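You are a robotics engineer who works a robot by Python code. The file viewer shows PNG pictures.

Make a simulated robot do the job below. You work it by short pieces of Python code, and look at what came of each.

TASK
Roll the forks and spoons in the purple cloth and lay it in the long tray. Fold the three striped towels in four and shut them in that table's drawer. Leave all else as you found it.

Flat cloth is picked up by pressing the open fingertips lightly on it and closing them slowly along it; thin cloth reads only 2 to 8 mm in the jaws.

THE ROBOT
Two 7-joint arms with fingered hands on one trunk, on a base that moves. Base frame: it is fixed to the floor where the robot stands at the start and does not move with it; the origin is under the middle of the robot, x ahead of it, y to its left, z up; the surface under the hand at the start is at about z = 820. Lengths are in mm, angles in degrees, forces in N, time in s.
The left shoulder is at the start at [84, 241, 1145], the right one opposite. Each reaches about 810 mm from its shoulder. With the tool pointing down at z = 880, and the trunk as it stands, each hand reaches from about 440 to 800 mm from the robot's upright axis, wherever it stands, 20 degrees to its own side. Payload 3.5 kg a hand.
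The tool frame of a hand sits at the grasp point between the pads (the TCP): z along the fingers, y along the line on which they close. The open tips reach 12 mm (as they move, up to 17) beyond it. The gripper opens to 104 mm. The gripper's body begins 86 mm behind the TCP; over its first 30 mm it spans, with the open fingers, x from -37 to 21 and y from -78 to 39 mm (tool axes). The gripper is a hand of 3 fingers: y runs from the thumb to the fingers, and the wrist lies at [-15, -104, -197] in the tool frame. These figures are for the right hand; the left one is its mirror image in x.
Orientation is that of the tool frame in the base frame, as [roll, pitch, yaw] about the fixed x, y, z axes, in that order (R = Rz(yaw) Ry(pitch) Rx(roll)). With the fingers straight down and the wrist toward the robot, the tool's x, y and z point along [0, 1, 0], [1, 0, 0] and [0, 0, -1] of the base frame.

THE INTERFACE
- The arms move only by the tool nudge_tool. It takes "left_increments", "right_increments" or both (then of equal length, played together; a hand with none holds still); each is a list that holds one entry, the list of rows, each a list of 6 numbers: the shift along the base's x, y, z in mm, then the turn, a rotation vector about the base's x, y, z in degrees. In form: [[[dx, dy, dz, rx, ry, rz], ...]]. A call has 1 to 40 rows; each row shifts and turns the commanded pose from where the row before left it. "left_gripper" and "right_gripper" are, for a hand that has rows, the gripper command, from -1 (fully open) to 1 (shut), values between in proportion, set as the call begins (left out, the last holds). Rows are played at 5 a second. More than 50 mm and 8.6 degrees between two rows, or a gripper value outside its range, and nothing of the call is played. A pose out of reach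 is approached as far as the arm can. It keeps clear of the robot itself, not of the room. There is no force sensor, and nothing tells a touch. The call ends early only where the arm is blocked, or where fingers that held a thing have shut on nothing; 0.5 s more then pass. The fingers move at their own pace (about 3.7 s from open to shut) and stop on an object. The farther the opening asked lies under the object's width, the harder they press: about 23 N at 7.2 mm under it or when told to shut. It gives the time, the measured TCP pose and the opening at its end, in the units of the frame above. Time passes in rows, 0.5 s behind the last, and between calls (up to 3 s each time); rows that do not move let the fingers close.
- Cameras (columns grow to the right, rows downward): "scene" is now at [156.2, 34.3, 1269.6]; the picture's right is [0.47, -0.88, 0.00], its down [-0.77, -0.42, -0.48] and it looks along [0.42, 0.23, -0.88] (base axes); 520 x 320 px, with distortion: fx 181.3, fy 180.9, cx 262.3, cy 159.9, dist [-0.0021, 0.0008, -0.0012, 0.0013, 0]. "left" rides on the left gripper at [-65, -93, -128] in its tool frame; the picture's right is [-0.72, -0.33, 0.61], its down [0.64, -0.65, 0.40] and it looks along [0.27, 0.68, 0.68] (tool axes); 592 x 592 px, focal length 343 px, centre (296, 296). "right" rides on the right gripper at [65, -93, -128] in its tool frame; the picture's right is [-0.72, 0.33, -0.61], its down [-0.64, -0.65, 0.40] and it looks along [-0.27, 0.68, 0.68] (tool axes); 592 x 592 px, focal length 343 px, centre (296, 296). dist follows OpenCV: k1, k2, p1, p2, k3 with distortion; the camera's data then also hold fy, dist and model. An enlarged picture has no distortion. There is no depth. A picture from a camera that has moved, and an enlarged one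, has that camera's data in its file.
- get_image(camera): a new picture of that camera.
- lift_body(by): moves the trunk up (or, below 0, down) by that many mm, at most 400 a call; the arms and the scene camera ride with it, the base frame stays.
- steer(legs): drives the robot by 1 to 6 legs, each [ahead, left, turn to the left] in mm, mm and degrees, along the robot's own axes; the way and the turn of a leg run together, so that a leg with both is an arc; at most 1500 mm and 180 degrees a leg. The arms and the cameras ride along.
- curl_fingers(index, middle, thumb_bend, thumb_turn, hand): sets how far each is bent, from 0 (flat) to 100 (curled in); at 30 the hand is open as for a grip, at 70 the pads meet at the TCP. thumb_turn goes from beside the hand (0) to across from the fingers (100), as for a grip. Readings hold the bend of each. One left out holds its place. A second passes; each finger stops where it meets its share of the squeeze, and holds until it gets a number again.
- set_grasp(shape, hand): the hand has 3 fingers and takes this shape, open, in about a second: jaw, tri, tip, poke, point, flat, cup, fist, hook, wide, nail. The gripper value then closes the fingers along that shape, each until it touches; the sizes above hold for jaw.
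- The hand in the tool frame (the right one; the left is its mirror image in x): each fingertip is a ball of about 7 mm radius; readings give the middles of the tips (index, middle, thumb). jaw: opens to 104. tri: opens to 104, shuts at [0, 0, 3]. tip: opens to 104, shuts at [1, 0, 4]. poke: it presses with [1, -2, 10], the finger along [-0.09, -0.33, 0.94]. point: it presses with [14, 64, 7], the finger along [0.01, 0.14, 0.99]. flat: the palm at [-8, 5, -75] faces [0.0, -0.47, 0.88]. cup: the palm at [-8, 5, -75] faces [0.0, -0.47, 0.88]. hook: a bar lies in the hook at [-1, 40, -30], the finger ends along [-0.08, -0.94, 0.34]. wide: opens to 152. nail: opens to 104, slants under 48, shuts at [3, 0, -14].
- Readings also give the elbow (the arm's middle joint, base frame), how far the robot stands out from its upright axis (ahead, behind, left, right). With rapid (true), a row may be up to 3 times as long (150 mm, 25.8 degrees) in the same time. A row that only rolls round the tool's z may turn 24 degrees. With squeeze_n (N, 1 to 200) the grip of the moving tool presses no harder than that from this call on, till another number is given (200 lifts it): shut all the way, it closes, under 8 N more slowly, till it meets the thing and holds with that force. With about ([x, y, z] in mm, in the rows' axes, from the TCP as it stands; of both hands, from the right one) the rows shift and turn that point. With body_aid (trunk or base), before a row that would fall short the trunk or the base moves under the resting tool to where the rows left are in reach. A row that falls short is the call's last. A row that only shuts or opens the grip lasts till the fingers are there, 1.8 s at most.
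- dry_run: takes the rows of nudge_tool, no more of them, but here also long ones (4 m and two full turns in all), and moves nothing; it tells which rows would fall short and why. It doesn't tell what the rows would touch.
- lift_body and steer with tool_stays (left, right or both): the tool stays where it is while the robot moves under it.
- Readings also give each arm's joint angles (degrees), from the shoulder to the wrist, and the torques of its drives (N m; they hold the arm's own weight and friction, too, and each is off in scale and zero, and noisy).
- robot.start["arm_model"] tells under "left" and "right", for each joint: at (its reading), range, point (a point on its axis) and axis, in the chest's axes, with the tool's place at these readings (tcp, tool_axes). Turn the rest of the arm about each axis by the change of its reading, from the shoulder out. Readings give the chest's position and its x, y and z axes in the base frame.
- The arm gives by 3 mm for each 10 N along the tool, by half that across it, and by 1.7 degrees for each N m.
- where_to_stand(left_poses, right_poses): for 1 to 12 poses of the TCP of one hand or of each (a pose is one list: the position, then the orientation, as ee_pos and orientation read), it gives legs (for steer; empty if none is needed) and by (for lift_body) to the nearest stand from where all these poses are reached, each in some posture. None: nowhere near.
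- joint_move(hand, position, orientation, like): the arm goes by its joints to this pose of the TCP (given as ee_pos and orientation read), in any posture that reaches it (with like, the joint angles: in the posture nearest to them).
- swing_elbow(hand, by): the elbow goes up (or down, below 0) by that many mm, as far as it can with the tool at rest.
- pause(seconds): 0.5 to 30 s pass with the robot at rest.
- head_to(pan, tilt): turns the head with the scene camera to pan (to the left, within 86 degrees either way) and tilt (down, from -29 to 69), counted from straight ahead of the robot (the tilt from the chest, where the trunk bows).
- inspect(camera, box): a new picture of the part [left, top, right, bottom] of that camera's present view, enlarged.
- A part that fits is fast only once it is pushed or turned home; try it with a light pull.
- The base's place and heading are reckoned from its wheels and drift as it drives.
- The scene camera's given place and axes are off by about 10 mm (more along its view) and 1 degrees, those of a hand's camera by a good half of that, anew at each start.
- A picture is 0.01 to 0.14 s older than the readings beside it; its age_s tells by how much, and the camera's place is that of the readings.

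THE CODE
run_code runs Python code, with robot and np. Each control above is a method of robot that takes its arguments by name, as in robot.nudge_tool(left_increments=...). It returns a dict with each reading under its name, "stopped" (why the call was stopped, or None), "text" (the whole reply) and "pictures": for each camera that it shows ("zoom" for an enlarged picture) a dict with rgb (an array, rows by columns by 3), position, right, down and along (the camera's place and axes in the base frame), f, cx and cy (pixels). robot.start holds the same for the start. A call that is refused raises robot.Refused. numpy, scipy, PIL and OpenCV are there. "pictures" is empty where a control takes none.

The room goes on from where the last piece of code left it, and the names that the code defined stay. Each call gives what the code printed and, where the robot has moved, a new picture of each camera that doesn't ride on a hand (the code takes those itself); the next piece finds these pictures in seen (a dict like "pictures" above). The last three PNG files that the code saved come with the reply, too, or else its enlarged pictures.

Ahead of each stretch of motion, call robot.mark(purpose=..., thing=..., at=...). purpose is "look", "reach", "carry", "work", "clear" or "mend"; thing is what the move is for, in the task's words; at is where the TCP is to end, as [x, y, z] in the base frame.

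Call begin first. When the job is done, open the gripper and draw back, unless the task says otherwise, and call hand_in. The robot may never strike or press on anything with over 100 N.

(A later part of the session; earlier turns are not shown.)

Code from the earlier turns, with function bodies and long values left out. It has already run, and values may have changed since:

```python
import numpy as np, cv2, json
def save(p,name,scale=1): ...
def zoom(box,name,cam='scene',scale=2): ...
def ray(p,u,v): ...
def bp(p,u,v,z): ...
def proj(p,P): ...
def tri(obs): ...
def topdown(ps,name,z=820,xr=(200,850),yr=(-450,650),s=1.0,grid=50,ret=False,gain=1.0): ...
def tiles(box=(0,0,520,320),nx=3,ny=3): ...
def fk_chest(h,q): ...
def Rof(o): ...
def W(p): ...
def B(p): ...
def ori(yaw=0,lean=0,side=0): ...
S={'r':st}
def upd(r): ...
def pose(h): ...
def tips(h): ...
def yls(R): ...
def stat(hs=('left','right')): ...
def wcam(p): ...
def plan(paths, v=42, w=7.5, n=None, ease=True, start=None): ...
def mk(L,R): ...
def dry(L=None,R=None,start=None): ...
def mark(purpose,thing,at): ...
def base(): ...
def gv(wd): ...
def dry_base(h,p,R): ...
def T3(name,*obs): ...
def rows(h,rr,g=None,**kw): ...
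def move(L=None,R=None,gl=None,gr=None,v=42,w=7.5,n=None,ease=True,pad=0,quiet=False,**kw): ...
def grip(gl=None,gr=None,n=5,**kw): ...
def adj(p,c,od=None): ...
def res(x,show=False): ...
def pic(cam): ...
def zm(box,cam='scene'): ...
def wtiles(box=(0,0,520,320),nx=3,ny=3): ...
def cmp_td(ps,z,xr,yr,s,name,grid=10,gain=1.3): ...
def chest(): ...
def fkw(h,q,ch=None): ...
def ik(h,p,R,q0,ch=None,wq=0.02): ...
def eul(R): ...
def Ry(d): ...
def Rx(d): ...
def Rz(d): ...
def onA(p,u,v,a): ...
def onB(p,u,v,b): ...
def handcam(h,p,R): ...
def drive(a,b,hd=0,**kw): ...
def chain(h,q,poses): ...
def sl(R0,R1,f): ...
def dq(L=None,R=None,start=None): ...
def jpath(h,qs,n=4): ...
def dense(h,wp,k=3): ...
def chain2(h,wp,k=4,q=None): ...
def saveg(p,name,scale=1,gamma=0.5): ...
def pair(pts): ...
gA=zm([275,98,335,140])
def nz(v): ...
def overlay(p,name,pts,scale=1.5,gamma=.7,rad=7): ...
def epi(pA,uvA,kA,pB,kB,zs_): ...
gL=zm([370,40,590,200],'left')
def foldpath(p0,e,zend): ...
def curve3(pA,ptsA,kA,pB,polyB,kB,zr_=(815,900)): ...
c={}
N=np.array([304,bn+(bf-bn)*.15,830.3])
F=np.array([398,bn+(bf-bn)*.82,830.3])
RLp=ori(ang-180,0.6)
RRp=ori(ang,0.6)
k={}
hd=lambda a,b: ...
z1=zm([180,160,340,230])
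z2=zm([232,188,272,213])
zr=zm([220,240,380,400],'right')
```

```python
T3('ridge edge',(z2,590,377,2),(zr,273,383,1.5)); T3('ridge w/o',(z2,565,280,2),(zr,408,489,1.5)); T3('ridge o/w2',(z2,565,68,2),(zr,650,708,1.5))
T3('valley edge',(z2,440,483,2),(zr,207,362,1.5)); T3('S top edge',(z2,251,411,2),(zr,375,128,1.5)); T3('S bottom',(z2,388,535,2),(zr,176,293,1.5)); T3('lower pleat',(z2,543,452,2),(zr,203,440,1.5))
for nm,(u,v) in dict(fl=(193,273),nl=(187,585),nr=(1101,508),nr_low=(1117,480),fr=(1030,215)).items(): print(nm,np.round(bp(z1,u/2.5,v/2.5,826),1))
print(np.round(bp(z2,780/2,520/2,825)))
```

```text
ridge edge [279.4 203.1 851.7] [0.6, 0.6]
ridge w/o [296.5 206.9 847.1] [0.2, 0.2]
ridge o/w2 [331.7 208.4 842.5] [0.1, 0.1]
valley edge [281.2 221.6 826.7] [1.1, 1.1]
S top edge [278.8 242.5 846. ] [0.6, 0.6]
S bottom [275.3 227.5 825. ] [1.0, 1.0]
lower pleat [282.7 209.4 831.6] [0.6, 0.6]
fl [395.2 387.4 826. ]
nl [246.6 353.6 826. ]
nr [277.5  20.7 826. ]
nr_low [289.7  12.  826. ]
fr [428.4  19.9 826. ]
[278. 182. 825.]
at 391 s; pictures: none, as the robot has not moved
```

```python
N2=np.array([305,202,830.8])
mark('mend','orange striped towel, near pinch',N2)
move(R=[(N2+[0,0,15],RRp)],gr=gv(26),n=4,pad=1,quiet=True)
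move(R=[(N2,RRp)],n=3); print(np.round(tips('right'),1))
grip(gr=1,n=1,squeeze_n=23); print(S['r']['right_fingertips'])
mark('work','orange striped towel, second fold',N2+[0,0,80])
move(L=[(F+[-3,0,80],RLp)],R=[(N2+[-2,0,79.5],RRp)],v=18)
print(S['r']['left_fingertips'],S['r']['right_fingertips'])
z1=zm([190,155,330,230]); saveg(z1,'a.png',2,.5); z2=zm([180,270,320,410],'right'); saveg(z2,'b.png',1.3,.5); saveg(pic('left'),'c.png',1.2,.7)
```

```text
t 393.5 stopped None
right [304.9 202.2 833.8] [88.7  0.7 -0.2] w 26.7 q [64.3, 10.4, -53.9, 75.8, 71.6, -74.5, -40.5] elbow [120. -97. 982.] tau [10.19, -0.98, 2.67, 2.18, -0.15, -0.15, -0.05]
[[298.8 222.1 830. ]
 [316.2 221.2 830.2]
 [304.1 181.1 830.4]]
[[6.1, 1.6, 4.6], [-11.2, 2.0, 3.4], [-1.1, -13.0, 2.4]]
t 397.0 stopped None
left [396.  202.3 910.1] [-91.1   0.5  -0.1] w 0.0 q [87.8, 7.4, -65.6, 42.5, 97.6, -77.2, -62.3] elbow [ 161.  429. 1091.] tau [14.95, -1.26, 6.08, 2.98, 0.69, 0.07, -0.03]
right [303.  201.8 909.5] [88.7  0.6 -0.1] w 0.0 q [71.3, 11.2, -52.2, 80.8, 75.2, -81.0, -33.3] elbow [ 137. -101. 1015.] tau [14.13, -1.44, 5.67, 3.48, 0.35, 0.2, 0.03]
[[-6.9, 3.3, 3.8], [11.3, 0.4, 4.1], [-0.7, -9.9, 2.8]] [[6.1, 1.6, 4.6], [-9.9, 1.4, 3.2], [-1.1, -13.0, 2.4]]
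at 397 s; pictures: scene, a.png, b.png, c.png
```

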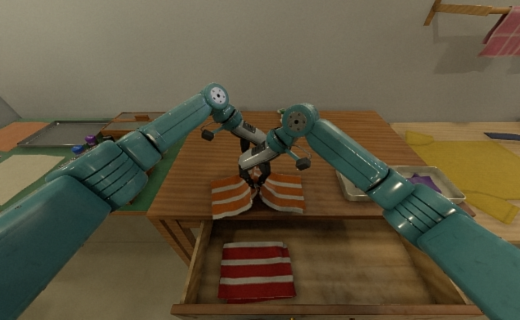

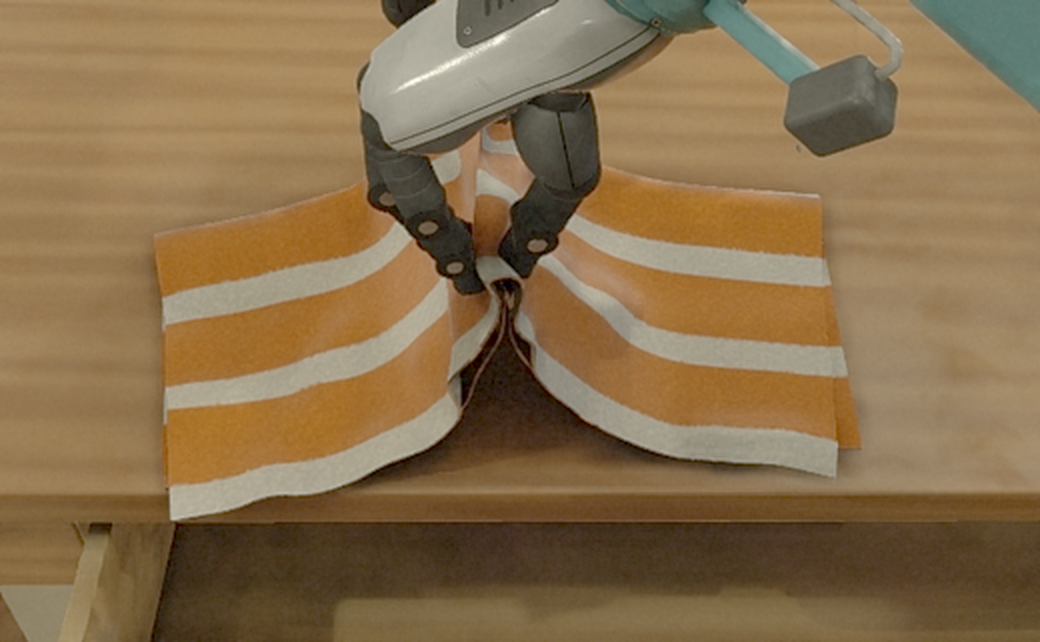

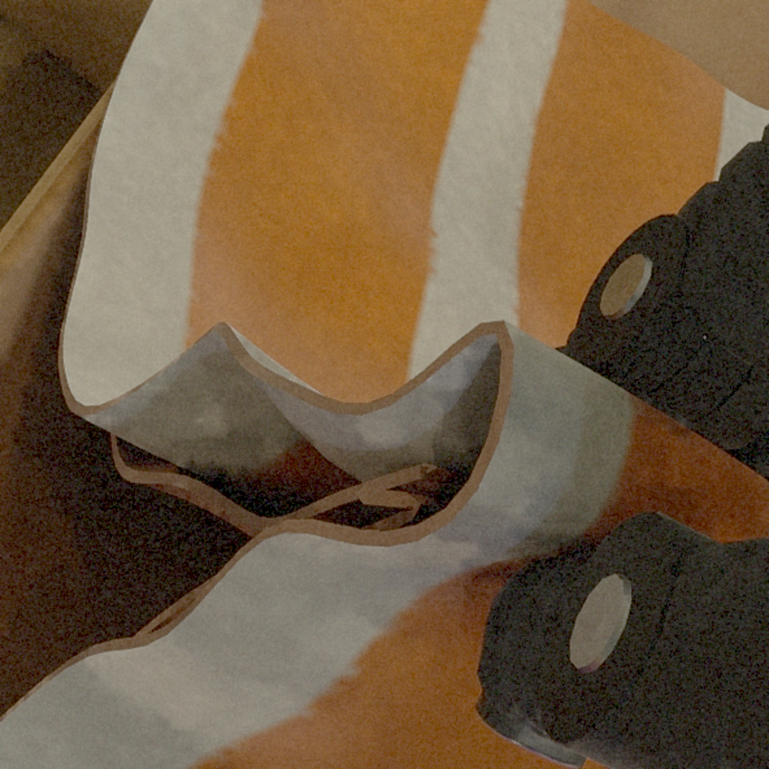

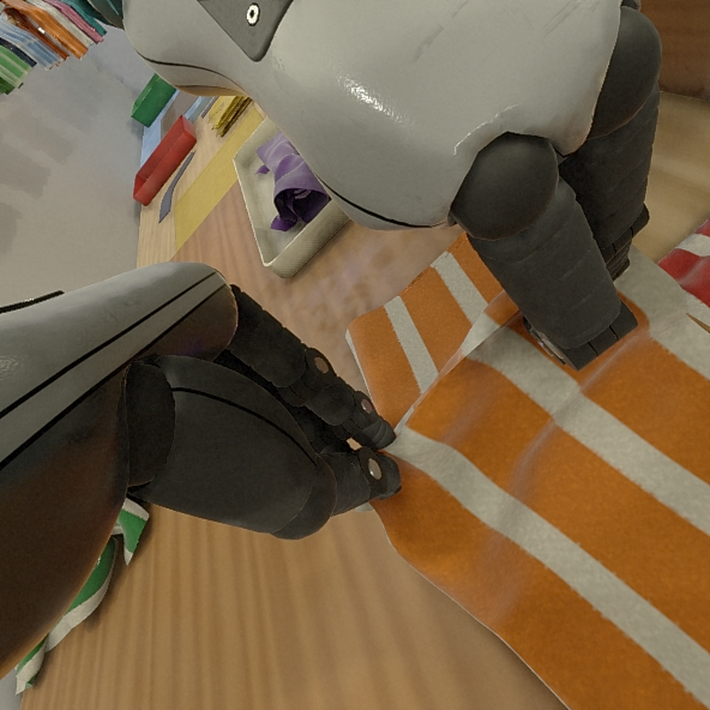

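```python
dN=np.array([93.0,0,8.])
up_=[((300,203,975),0),((292,205,1032),0),((245,212,1048),0),((165,225,1040),0),((114,235,1012),0)]
Lw,Rw=pair(up_)
test=[((114,235,900),0),((114,180,870),0),((114,100,800),0),((114,7,714),0,-10)]
L2,R2=pair(test)
t=dry(L=Lw+L2,R=Rw+R2)
chain2('left',Lw+L2,1)
mark('carry','orange striped towel, folded, to the drawer',Rw[-1][0])
move(L=Lw,R=Rw,v=26)
print(S['r']['left_fingertips'],S['r']['right_fingertips'])
l0=pic('left'); r0=pic('right'); saveg(l0,'b.png',1.2,.7); saveg(r0,'c.png',1.2,.7); zs=zm([180,190,300,300]); saveg(zs,'a.png',2,.7)
```

```text
every row is in reach
left fingertips at the last pose, as now bent (base frame): [[194.0, 47.0, 718.0], [211.0, 54.0, 718.0], [197.0, 62.0, 717.0]]
right fingertips at the last pose, as now bent (base frame): [[104.0, 32.0, 710.0], [119.0, 35.0, 710.0], [114.0, 19.0, 714.0]]
[393. 203. 983.] [-90.   1.   0.] q [ 94.   9. -64.  47.  99. -82. -55.] err 0.0 el [ 165.  438. 1125.] wr [ 408.  310. 1179.]
[ 385.  205. 1040.] [-90.   1.   0.] q [ 99.   9. -63.  48. 101. -86. -51.] err 0.0 el [ 165.  440. 1154.] wr [ 400.  312. 1236.]
[ 338.  212. 1056.] [-90.   1.   0.] q [ 97.  18. -62.  69. 102. -85. -39.] err 0.0 el [ 158.  487. 1144.] wr [ 353.  319. 1252.]
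[ 258.  225. 1048.] [-90.   1.   0.] q [ 93.  30. -61.  97. 102. -82. -24.] err 0.0 el [ 137.  544. 1124.] wr [ 273.  332. 1244.]
[ 207.  235. 1020.] [-90.   1.   0.] q [ 88.  37. -61. 112. 100. -78. -17.] err 0.0 el [ 117.  576. 1105.] wr [ 222.  342. 1216.]
[207. 235. 908.] [-90.   1.   0.] q [ 76.  39. -68. 113.  89. -68. -23.] err 0.0 el [  95.  585. 1050.] wr [ 222.  342. 1104.]
[207. 180. 878.] [-90.   1.   0.] q [ 74.  30. -72. 108.  81. -65. -19.] err 0.0 el [ 114.  541. 1032.] wr [ 222.  287. 1074.]
[207. 100. 808.] [-90.   1.   0.] q [ 69.  15. -78.  94.  72. -58. -19.] err 0.0 el [122. 468. 997.] wr [ 222.  207. 1004.]
[207.   7. 722.] [-90.  11.   0.] q [ 58.   0. -79.  68.  74. -41. -37.] err 0.0 el [ 92. 389. 948.] wr [222. 146. 897.]
t 400.4 stopped None
left [ 207.2  235.2 1019.8] [-89.9   0.6   0. ] w 0.0 q [90.3, 37.6, -63.6, 112.0, 101.0, -75.7, -16.8] elbow [ 116.  580. 1113.] tau [10.88, 0.1, 8.94, 0.54, 0.3, 0.31, -0.06]
right [ 113.7  234.6 1011.3] [90.1  0.6  0.1] w 0.0 q [78.7, 11.4, -56.3, 121.7, 77.7, -88.3, 10.3] elbow [ 151. -101. 1049.] tau [10.16, -0.94, 5.58, 1.36, -0.14, 0.49, 0.08]
[[-6.9, 3.3, 3.8], [10.3, -0.8, 4.4], [-0.7, -9.9, 2.8]] [[6.1, 1.6, 4.6], [-8.3, 1.7, 3.9], [-1.1, -13.0, 2.4]]
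at 401 s; pictures: scene, b.png, c.png, a.png
```

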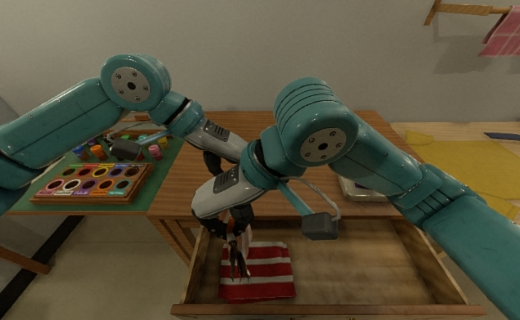

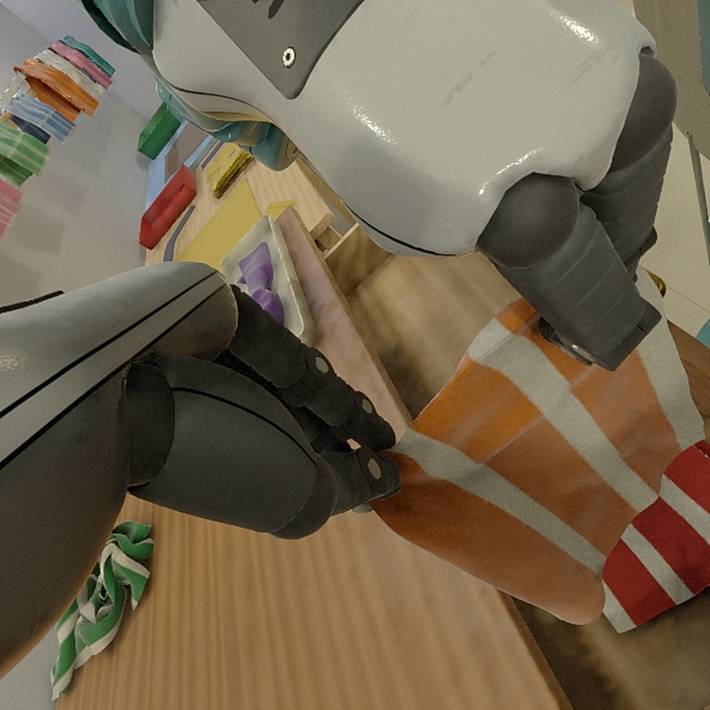

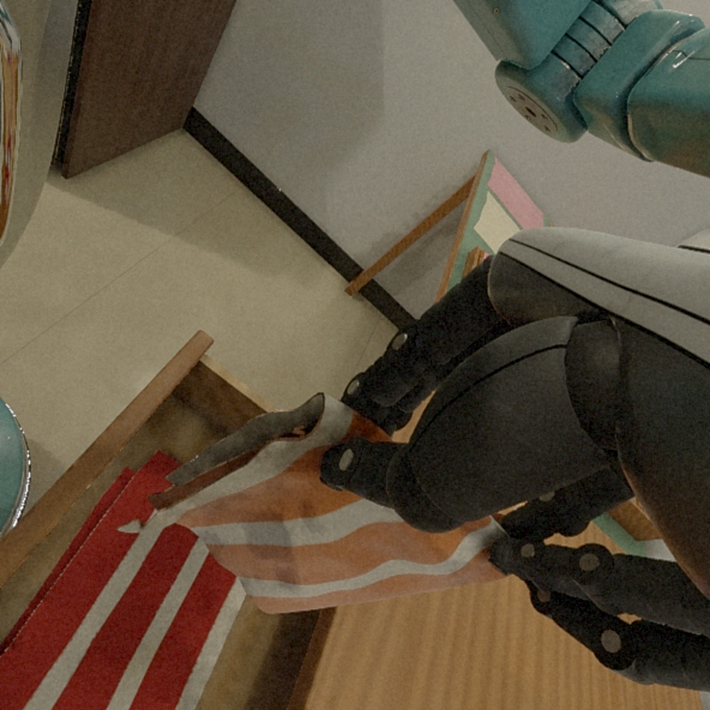

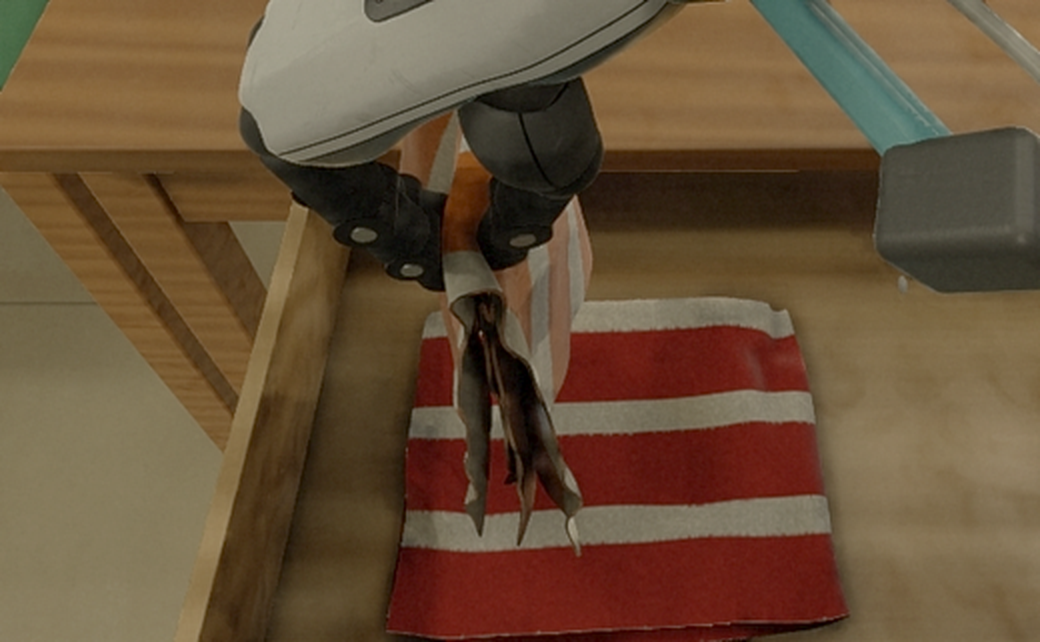

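```python
T3('right near',(zs,577,556,2),(r0,117,531,1.2)); T3('left near',(zs,479,535,2),(r0,166,478,1.2)); T3('mid near',(zs,518,545,2),(r0,148,497,1.2))
for zz in (815,825): print(np.round(bp(r0,265/1.2,612/1.2,zz)),np.round(bp(l0,590/1.2,622/1.2,zz)),np.round(bp(l0,705/1.2,440/1.2,zz)))
mark('carry','orange striped towel, folded, to the drawer',[114,-10,1012])
drive(-215,-68,0); stat()
s0=pic('scene'); save(s0,'a.png',2); l0=pic('left'); r0=pic('right'); saveg(l0,'b.png',1.2,.7); saveg(r0,'c.png',1.2,.7)
```

```text
right near [ 87.5 209.4 783.8] [2.9, 2.9]
left near [ 90.6 249.2 803. ] [2.1, 2.1]
mid near [ 88.8 233.7 796.6] [2.0, 2.0]
[201. 205. 815.] [214. 298. 815.] [ 89. 247. 815.]
[196. 203. 825.] [212. 298. 825.] [ 91. 249. 825.]
base [-2.172e+02 -7.310e+01  1.000e-01] None
t 403.4 stopped None
left [ 206.6  -11.  1020. ] [-90.1   0.6  -0.1] w 0.0 q [90.3, 37.5, -63.6, 111.9, 101.1, -75.8, -16.9] elbow [ 117.  333. 1113.] tau [11.0, 0.42, 8.74, 0.83, 0.17, 0.38, 0.03]
right [ 113.1  -11.3 1011.3] [89.9  0.6  0.1] w 0.0 q [78.7, 11.4, -56.3, 121.7, 77.7, -88.3, 10.3] elbow [ 150. -347. 1049.] tau [11.19, -0.87, 5.83, 0.74, 0.0, 0.47, 0.02]
at 404 s; pictures: scene, a.png, b.png, c.png
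```

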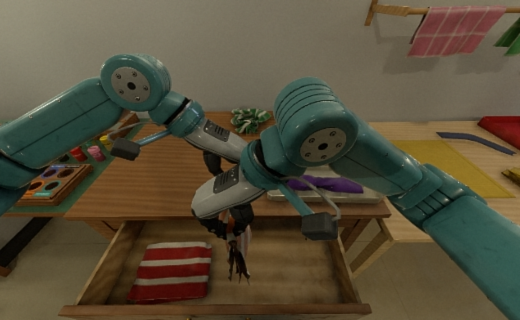

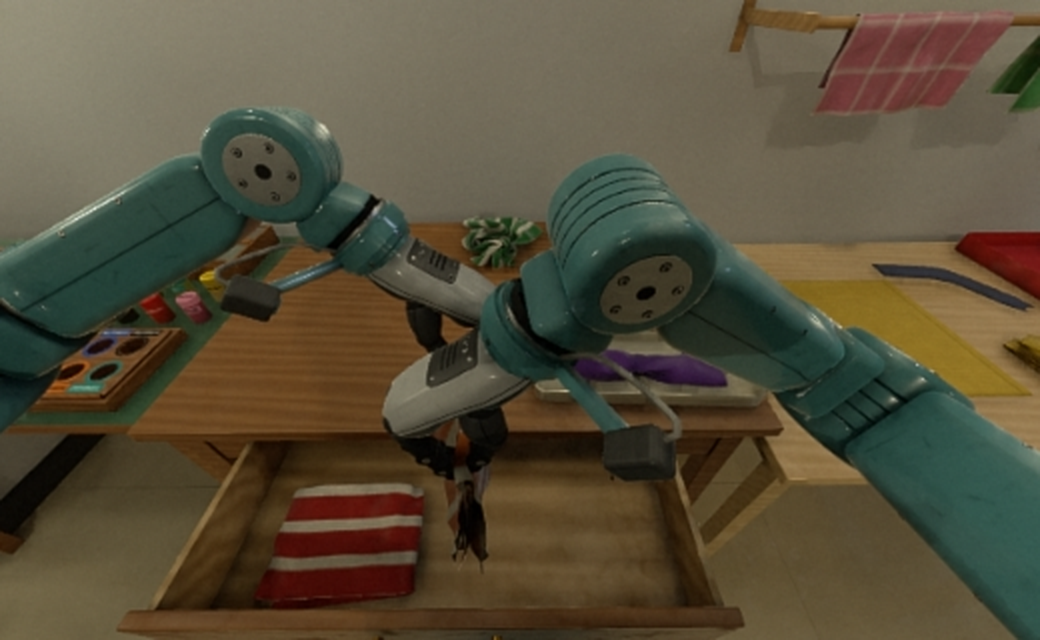

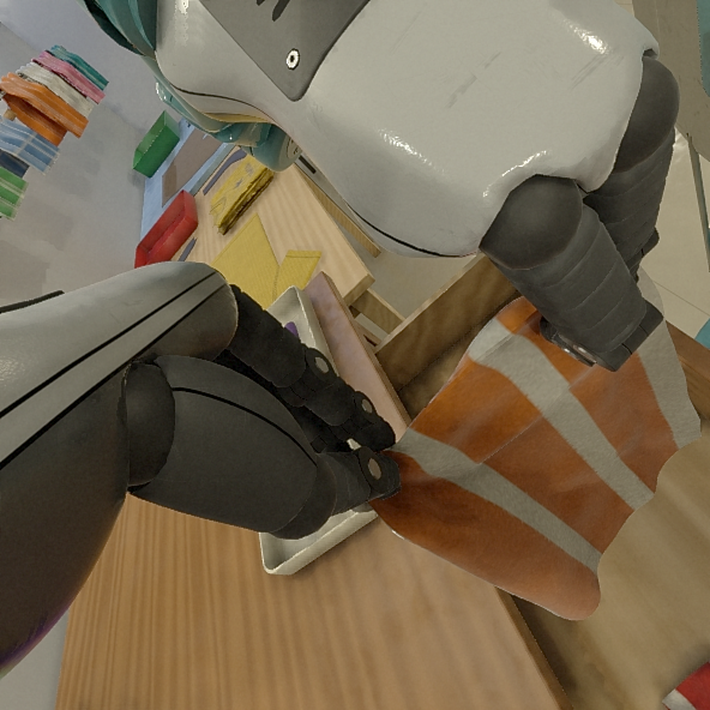

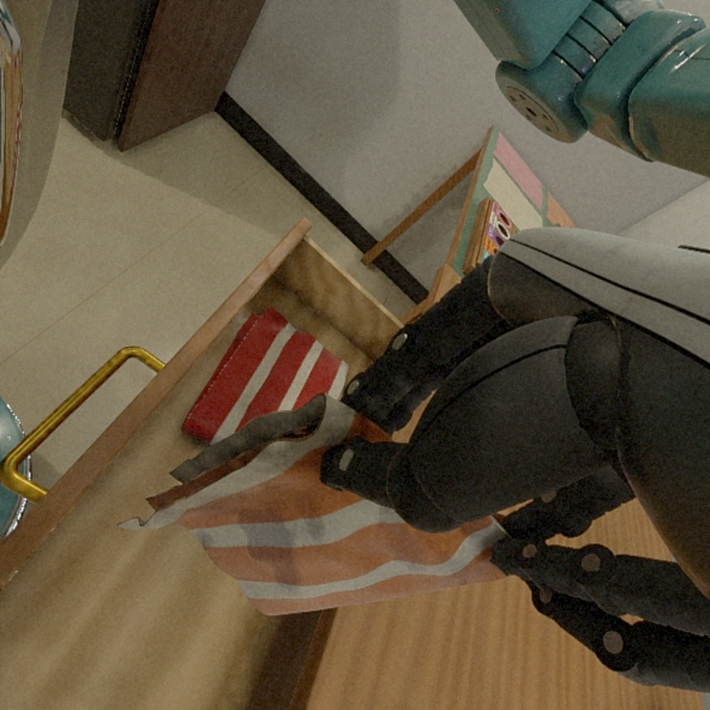

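```python
zs=zm([300,200,400,320]); saveg(zs,'b.png',2,.7)
print([np.round(bp(s0,u/2,v/2,z)) for u,v,z in [(652,441,780),(712,606,780),(300,434,821),(700,434,821),(400,609,787),(420,486,700),(413,592,700)]])
print(np.round(bp(l0,378/1.2,352/1.2,780)),np.round(bp(l0,480/1.2,262/1.2,780)),np.round(bp(l0,520/1.2,630/1.2,821)))
d1=[((113,-14,960),0),((113,-26,908),0),((113,-58,885),0),((113,-105,850),0),((113,-158,798),0,-2),((113,-204,744),0,-5),((113,-225,717),0,-6)]
L1,R1=pair(d1)
L1[-1]=(L1[-1][0]-[0,0,6],L1[-1][1]); L1[-2]=(L1[-2][0]-[0,0,3],L1[-2][1])
t=dry(L=L1,R=R1)
```

```text
[array([ 261., -264.,  780.]), array([  55., -278.,  780.]), array([252., 267., 821.]), array([ 249., -321.,  821.]), array([ 52.,  76., 787.]), array([227., 108., 700.]), array([ 84.,  88., 700.])]
[ 258. -284.  780.] [  94. -284.  780.] [254.  38. 821.]
every row is in reach
left fingertips at the last pose, as now bent (base frame): [[244.0, -178.0, 715.0], [261.0, -170.0, 715.0], [247.0, -163.0, 715.0]]
right fingertips at the last pose, as now bent (base frame): [[154.0, -194.0, 713.0], [168.0, -191.0, 713.0], [164.0, -206.0, 716.0]]
at 407 s; pictures: scene, b.png
```

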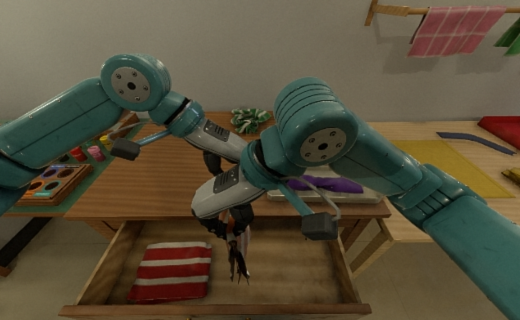

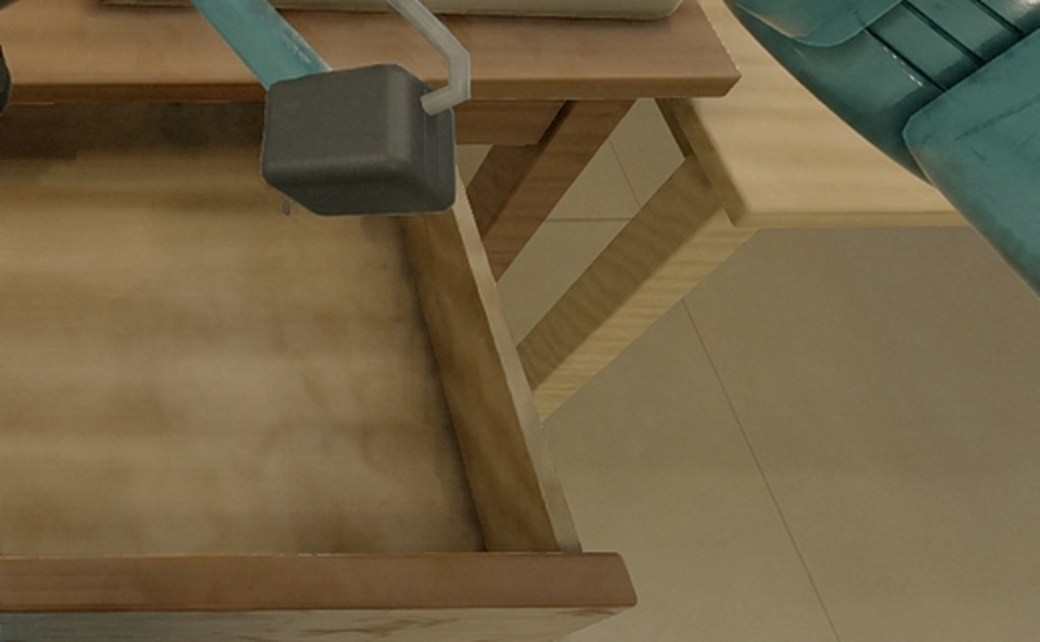

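```python
d1=[((109,2,962),0),((108,14,922),0)]
d2=[((108,-25,901),0),((108,-85,862),0),((108,-148,803),0,-2),((108,-199,746),0,-5),((108,-222,717),0,-6)]
L1,R1=pair(d1); L2,R2=pair(d2)
L2[-1]=(L2[-1][0]-[0,0,6],L2[-1][1]); L2[-2]=(L2[-2][0]-[0,0,3],L2[-2][1])
t=dry(L=L1+L2,R=R1+R2)
if 'every row' in t:
    mark('carry','orange striped towel, folded, into the drawer',R2[-1][0])
    move(L=L1,R=R1,v=22,quiet=True)
    move(L=L2,R=R2,v=20)
    print(S['r']['left_fingertips'],S['r']['right_fingertips'])
    l0=pic('left'); r0=pic('right'); saveg(l0,'b.png',1.2,.7); saveg(r0,'c.png',1.2,.7); zs=zm([180,200,380,320]); saveg(zs,'a.png',2,.7)
```

```text
every row is in reach
left fingertips at the last pose, as now bent (base frame): [[239.0, -176.0, 715.0], [255.0, -168.0, 715.0], [241.0, -161.0, 715.0]]
right fingertips at the last pose, as now bent (base frame): [[148.0, -192.0, 713.0], [162.0, -189.0, 713.0], [159.0, -205.0, 717.0]]
t 414.2 stopped None
left [ 200.4 -221.1  719.7] [-90.2   6.4   0.2] w 0.0 q [60.6, 2.5, -82.2, 72.7, 70.7, -43.6, -30.2] elbow [100. 155. 954.] tau [10.07, -3.88, 6.4, 4.82, 0.06, 0.38, 0.05]
right [ 108.  -222.5  717. ] [90.  -5.4  0. ] w 0.0 q [42.9, 54.4, -69.8, 120.0, 65.9, -53.9, -33.8] elbow [ -20. -541.  983.] tau [5.71, 5.13, 4.61, 3.72, 0.26, 0.15, 0.01]
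[[-6.9, 3.3, 3.8], [10.3, -0.8, 4.4], [-0.7, -9.9, 2.8]] [[6.1, 1.6, 4.6], [-8.3, 1.7, 3.9], [-0.4, -13.6, 3.1]]
at 414 s; pictures: scene, b.png, c.png, a.png
```

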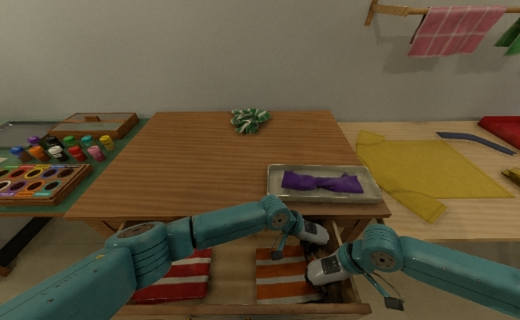

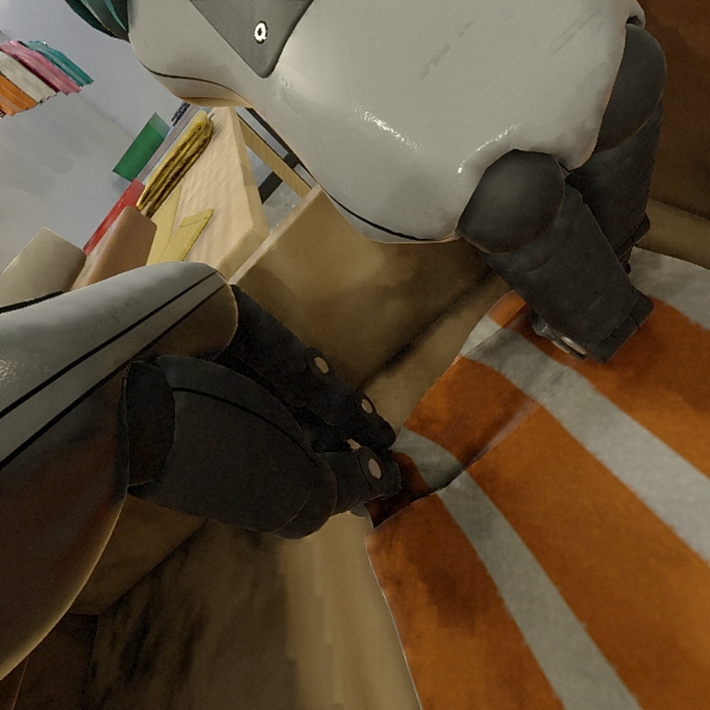

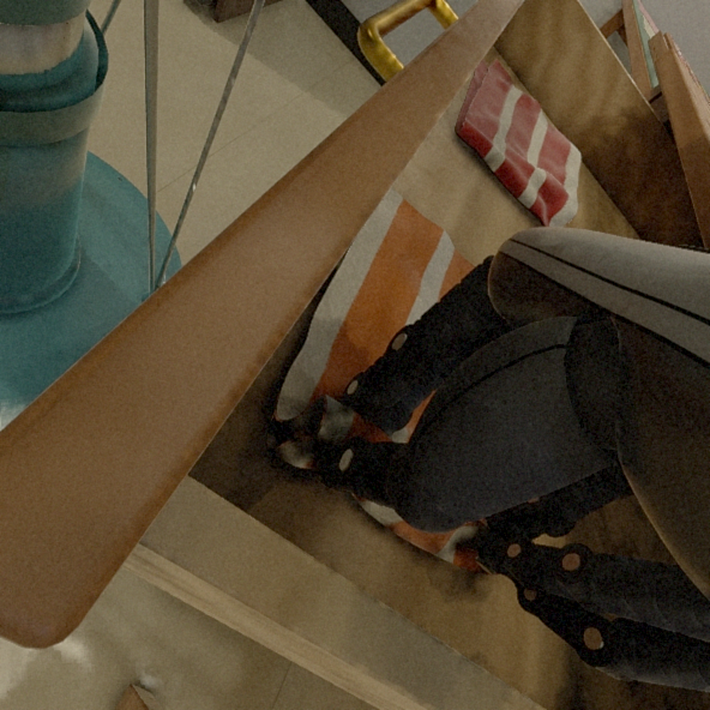

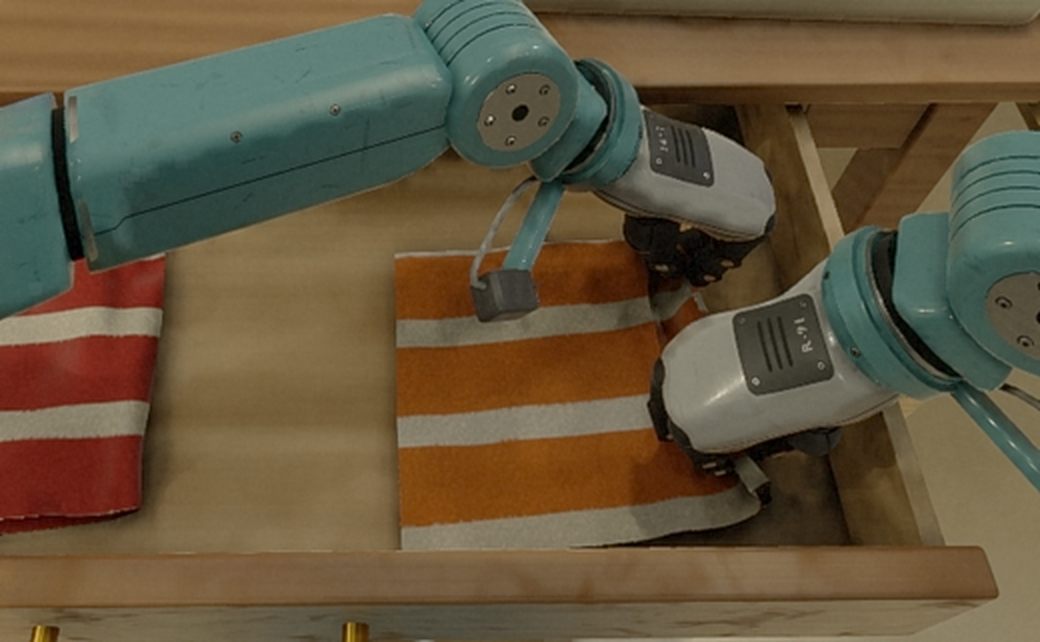

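```python
dN=np.array([93.0,0,1.])
L1,R1=pair([((108,-223,719),0,-7)]); L2,R2=pair([((108,-230,730),0,-12),((108,-232,750),0,-14),((110,-222,800),0,-8),((114,-205,860),0,0)])
t=dry(L=L1+L2,R=R1+R2)
if 'every row' in t:
    mark('clear','orange striped towel',R2[-1][0])
    move(L=L1,R=R1,gl=gv(16),gr=gv(20),n=4,quiet=True)
    move(L=L2,R=R2,v=24)
    l0=pic('left'); saveg(l0,'b.png',1.2,.7); zs=zm([180,200,380,320]); saveg(zs,'a.png',2,.7); r0=pic('right'); saveg(r0,'c.png',1.2,.7)
```

```text
every row is in reach
left fingertips at the last pose, as now bent (base frame): [[241.0, -159.0, 857.0], [258.0, -151.0, 856.0], [244.0, -144.0, 857.0]]
right fingertips at the last pose, as now bent (base frame): [[150.0, -173.0, 856.0], [164.0, -170.0, 856.0], [160.0, -186.0, 857.0]]
t 417.5 stopped None
left [ 207.  -204.3  861. ] [-90.2   0.5   0.3] w 17.7 q [77.0, 5.2, -78.5, 88.7, 73.6, -61.2, -12.4] elbow [ 144.  169. 1030.] tau [11.97, -3.35, 8.91, 3.06, 0.27, 0.39, -0.03]
right [ 114.2 -205.1  860.2] [89.9  0.6 -0.1] w 20.6 q [53.8, 58.9, -58.2, 134.4, 82.4, -63.6, -25.1] elbow [  -3. -557. 1027.] tau [7.33, 4.07, 5.61, 2.35, 0.3, 0.25, 0.07]
at 417 s; pictures: scene, b.png, a.png, c.png
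```

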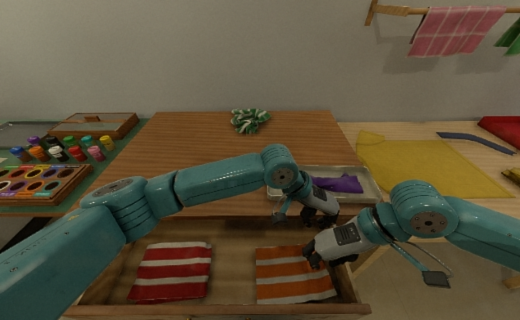

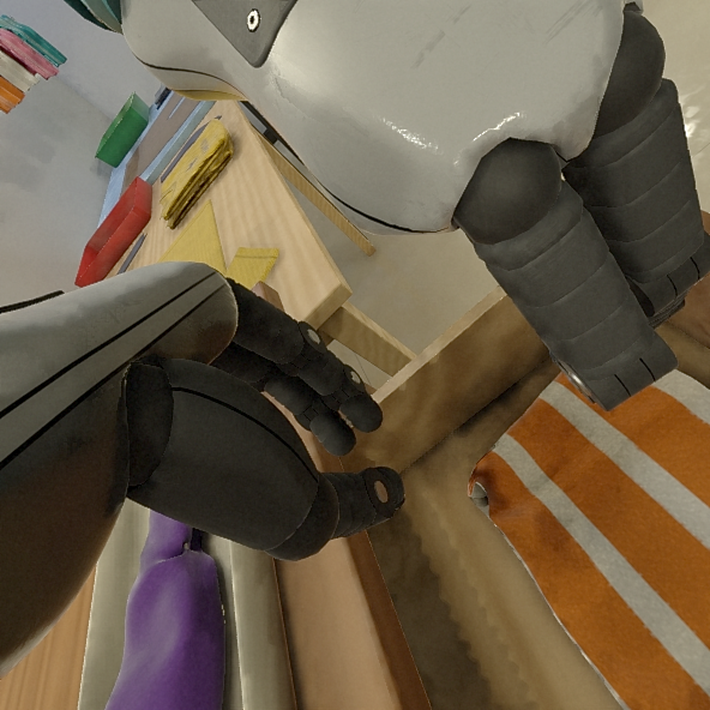

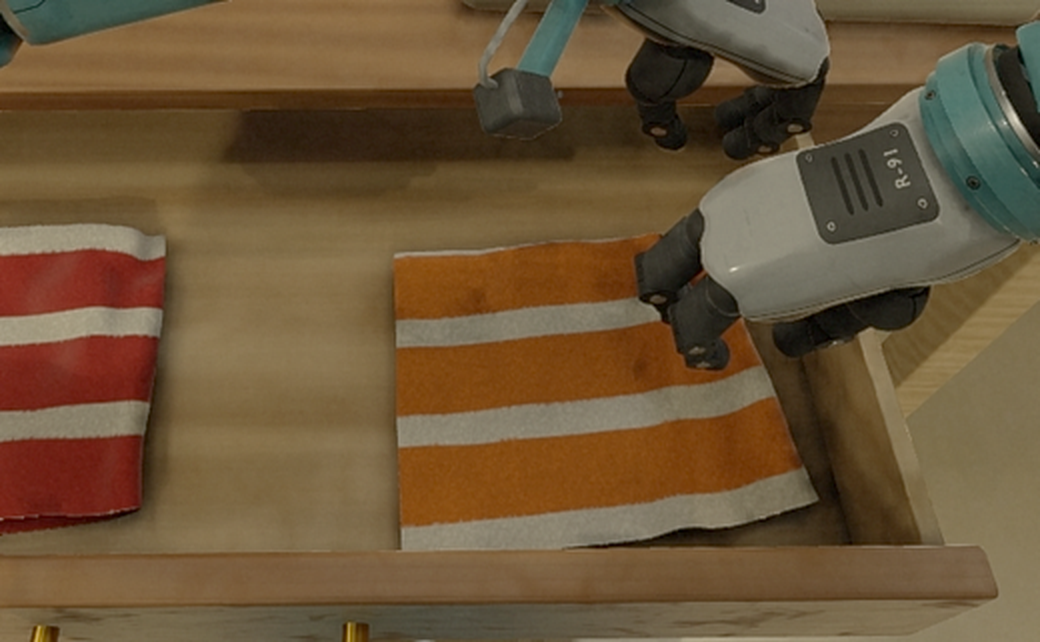

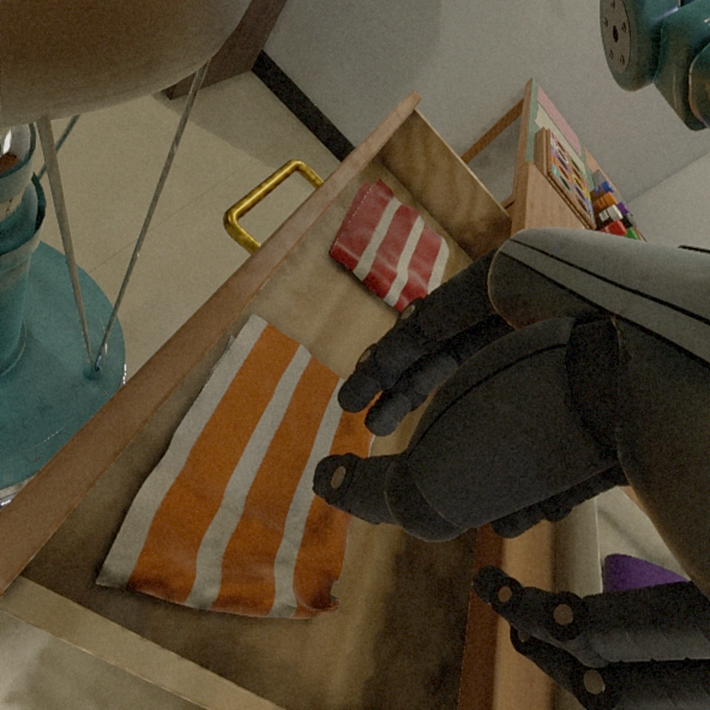

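```python
gB=zm([224,100,280,140]); saveg(gB,'a.png',2,.7); saveg(gA,'b.png',2,.7); saveg(gL,'c.png',1.6,.7)
```

```text
at 417 s; pictures: a.png, b.png, c.png
```

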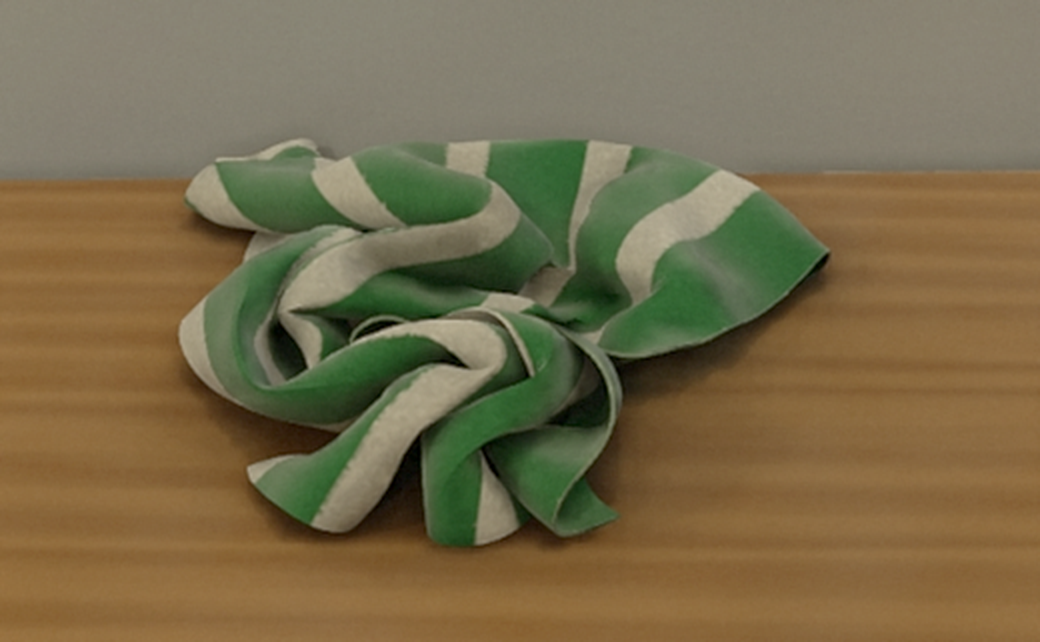

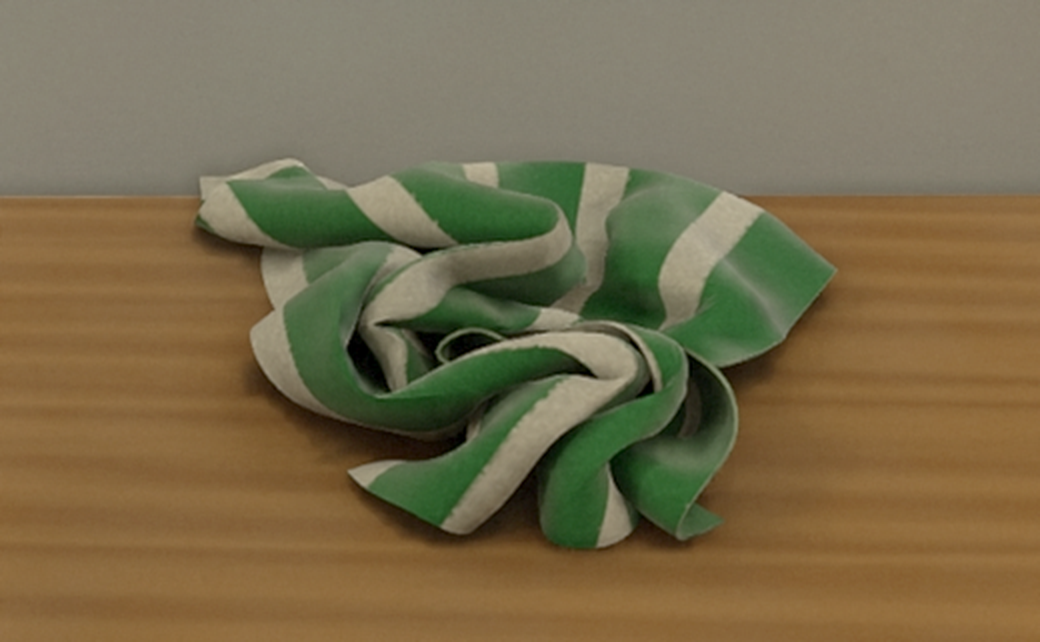

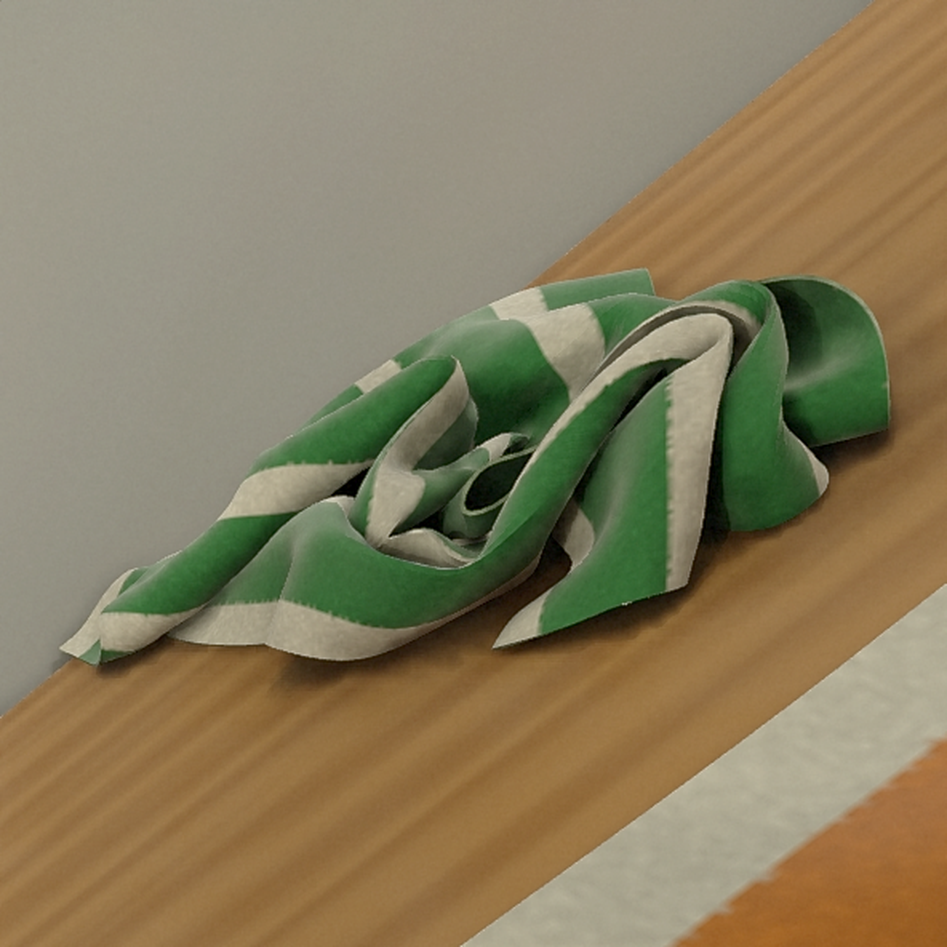

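```python
T3('white tip',(gB,248,467,2),(gA,347,471,2),(gL,493,648,1.6)); T3('w/g',(gB,254,483,2),(gA,365,488,2),(gL,538,633,1.6)); T3('g/w2',(gB,311,525,2),(gA,441,527,2),(gL,666,590,1.6))
T3('w top end',(gB,287,456,2),(gA,403,461,2),(gL,548,592,1.6))
T3('green tip',(gB,617,517,2),(gA,723,522,2)); T3('green fold',(gB,562,536,2),(gA,682,540,2),(gL,889,430,1.6)); T3('green edge',(gB,583,476,2),(gA,695,502,2)); T3('green edge top',(gB,618,390,2),(gA,737,410,2))
T3('far right corner',(gB,830,251,2),(gA,837,270,2),(gL,648,268,1.6)); T3('w4',(gB,476,544,2),(gA,597,547,2))
print(gB['position'],gA['position'],gL['position'])
```

```text
white tip [725.   64.  823.2] [3.0, 4.4, 2.9]
w/g [710.7  60.4 826.6] [2.9, 4.3, 3.0]
g/w2 [686.   40.7 828. ] [3.0, 4.4, 2.9]
w top end [715.3  49.7 832.9] [3.4, 5.3, 3.1]
green tip [676.4 -46.5 834.8] [0.2, 0.2]
green fold [683.8 -33.  824.5] [3.1, 4.7, 2.8]
green edge [678.4 -36.9 844.1] [3.0, 3.0]
green edge top [689.6 -47.3 867.2] [1.5, 1.5]
far right corner [ 833.2 -116.7  835.2] [2.8, 4.9, 3.2]
w4 [664.7  -6.3 833.8] [0.1, 0.1]
[ -30.40928636  -67.89776512 1302.65917909] [ -29.15708128  208.90526397 1302.75869252] [ 351.46497539  353.42648334 1073.79793953]
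at 417 s; pictures: none, as the robot has not moved
```

```python
mark('reach','green striped towel',[114,40,860])
drive(-217,170,0); stat()
s0=pic('scene'); save(s0,'a.png',2); gA2=zm([272,100,328,140]); saveg(gA2,'b.png',2,.7)
```

```text
base [-218.6  178.3    0.5] None
t 419.6 stopped None
left [208.5  50.8 861. ] [-89.8   0.5   0.3] w 17.7 q [76.9, 5.3, -78.5, 88.9, 73.6, -61.2, -12.3] elbow [ 143.  424. 1030.] tau [11.88, -2.78, 8.72, 3.36, 0.19, 0.39, 0.03]
right [115.9  49.2 859.6] [90.3  0.6  0. ] w 20.6 q [53.7, 58.9, -58.2, 134.4, 82.3, -63.6, -25.1] elbow [   2. -304. 1027.] tau [6.75, 4.42, 5.41, 2.6, 0.2, 0.3, 0.06]
at 420 s; pictures: scene, a.png, b.png
```

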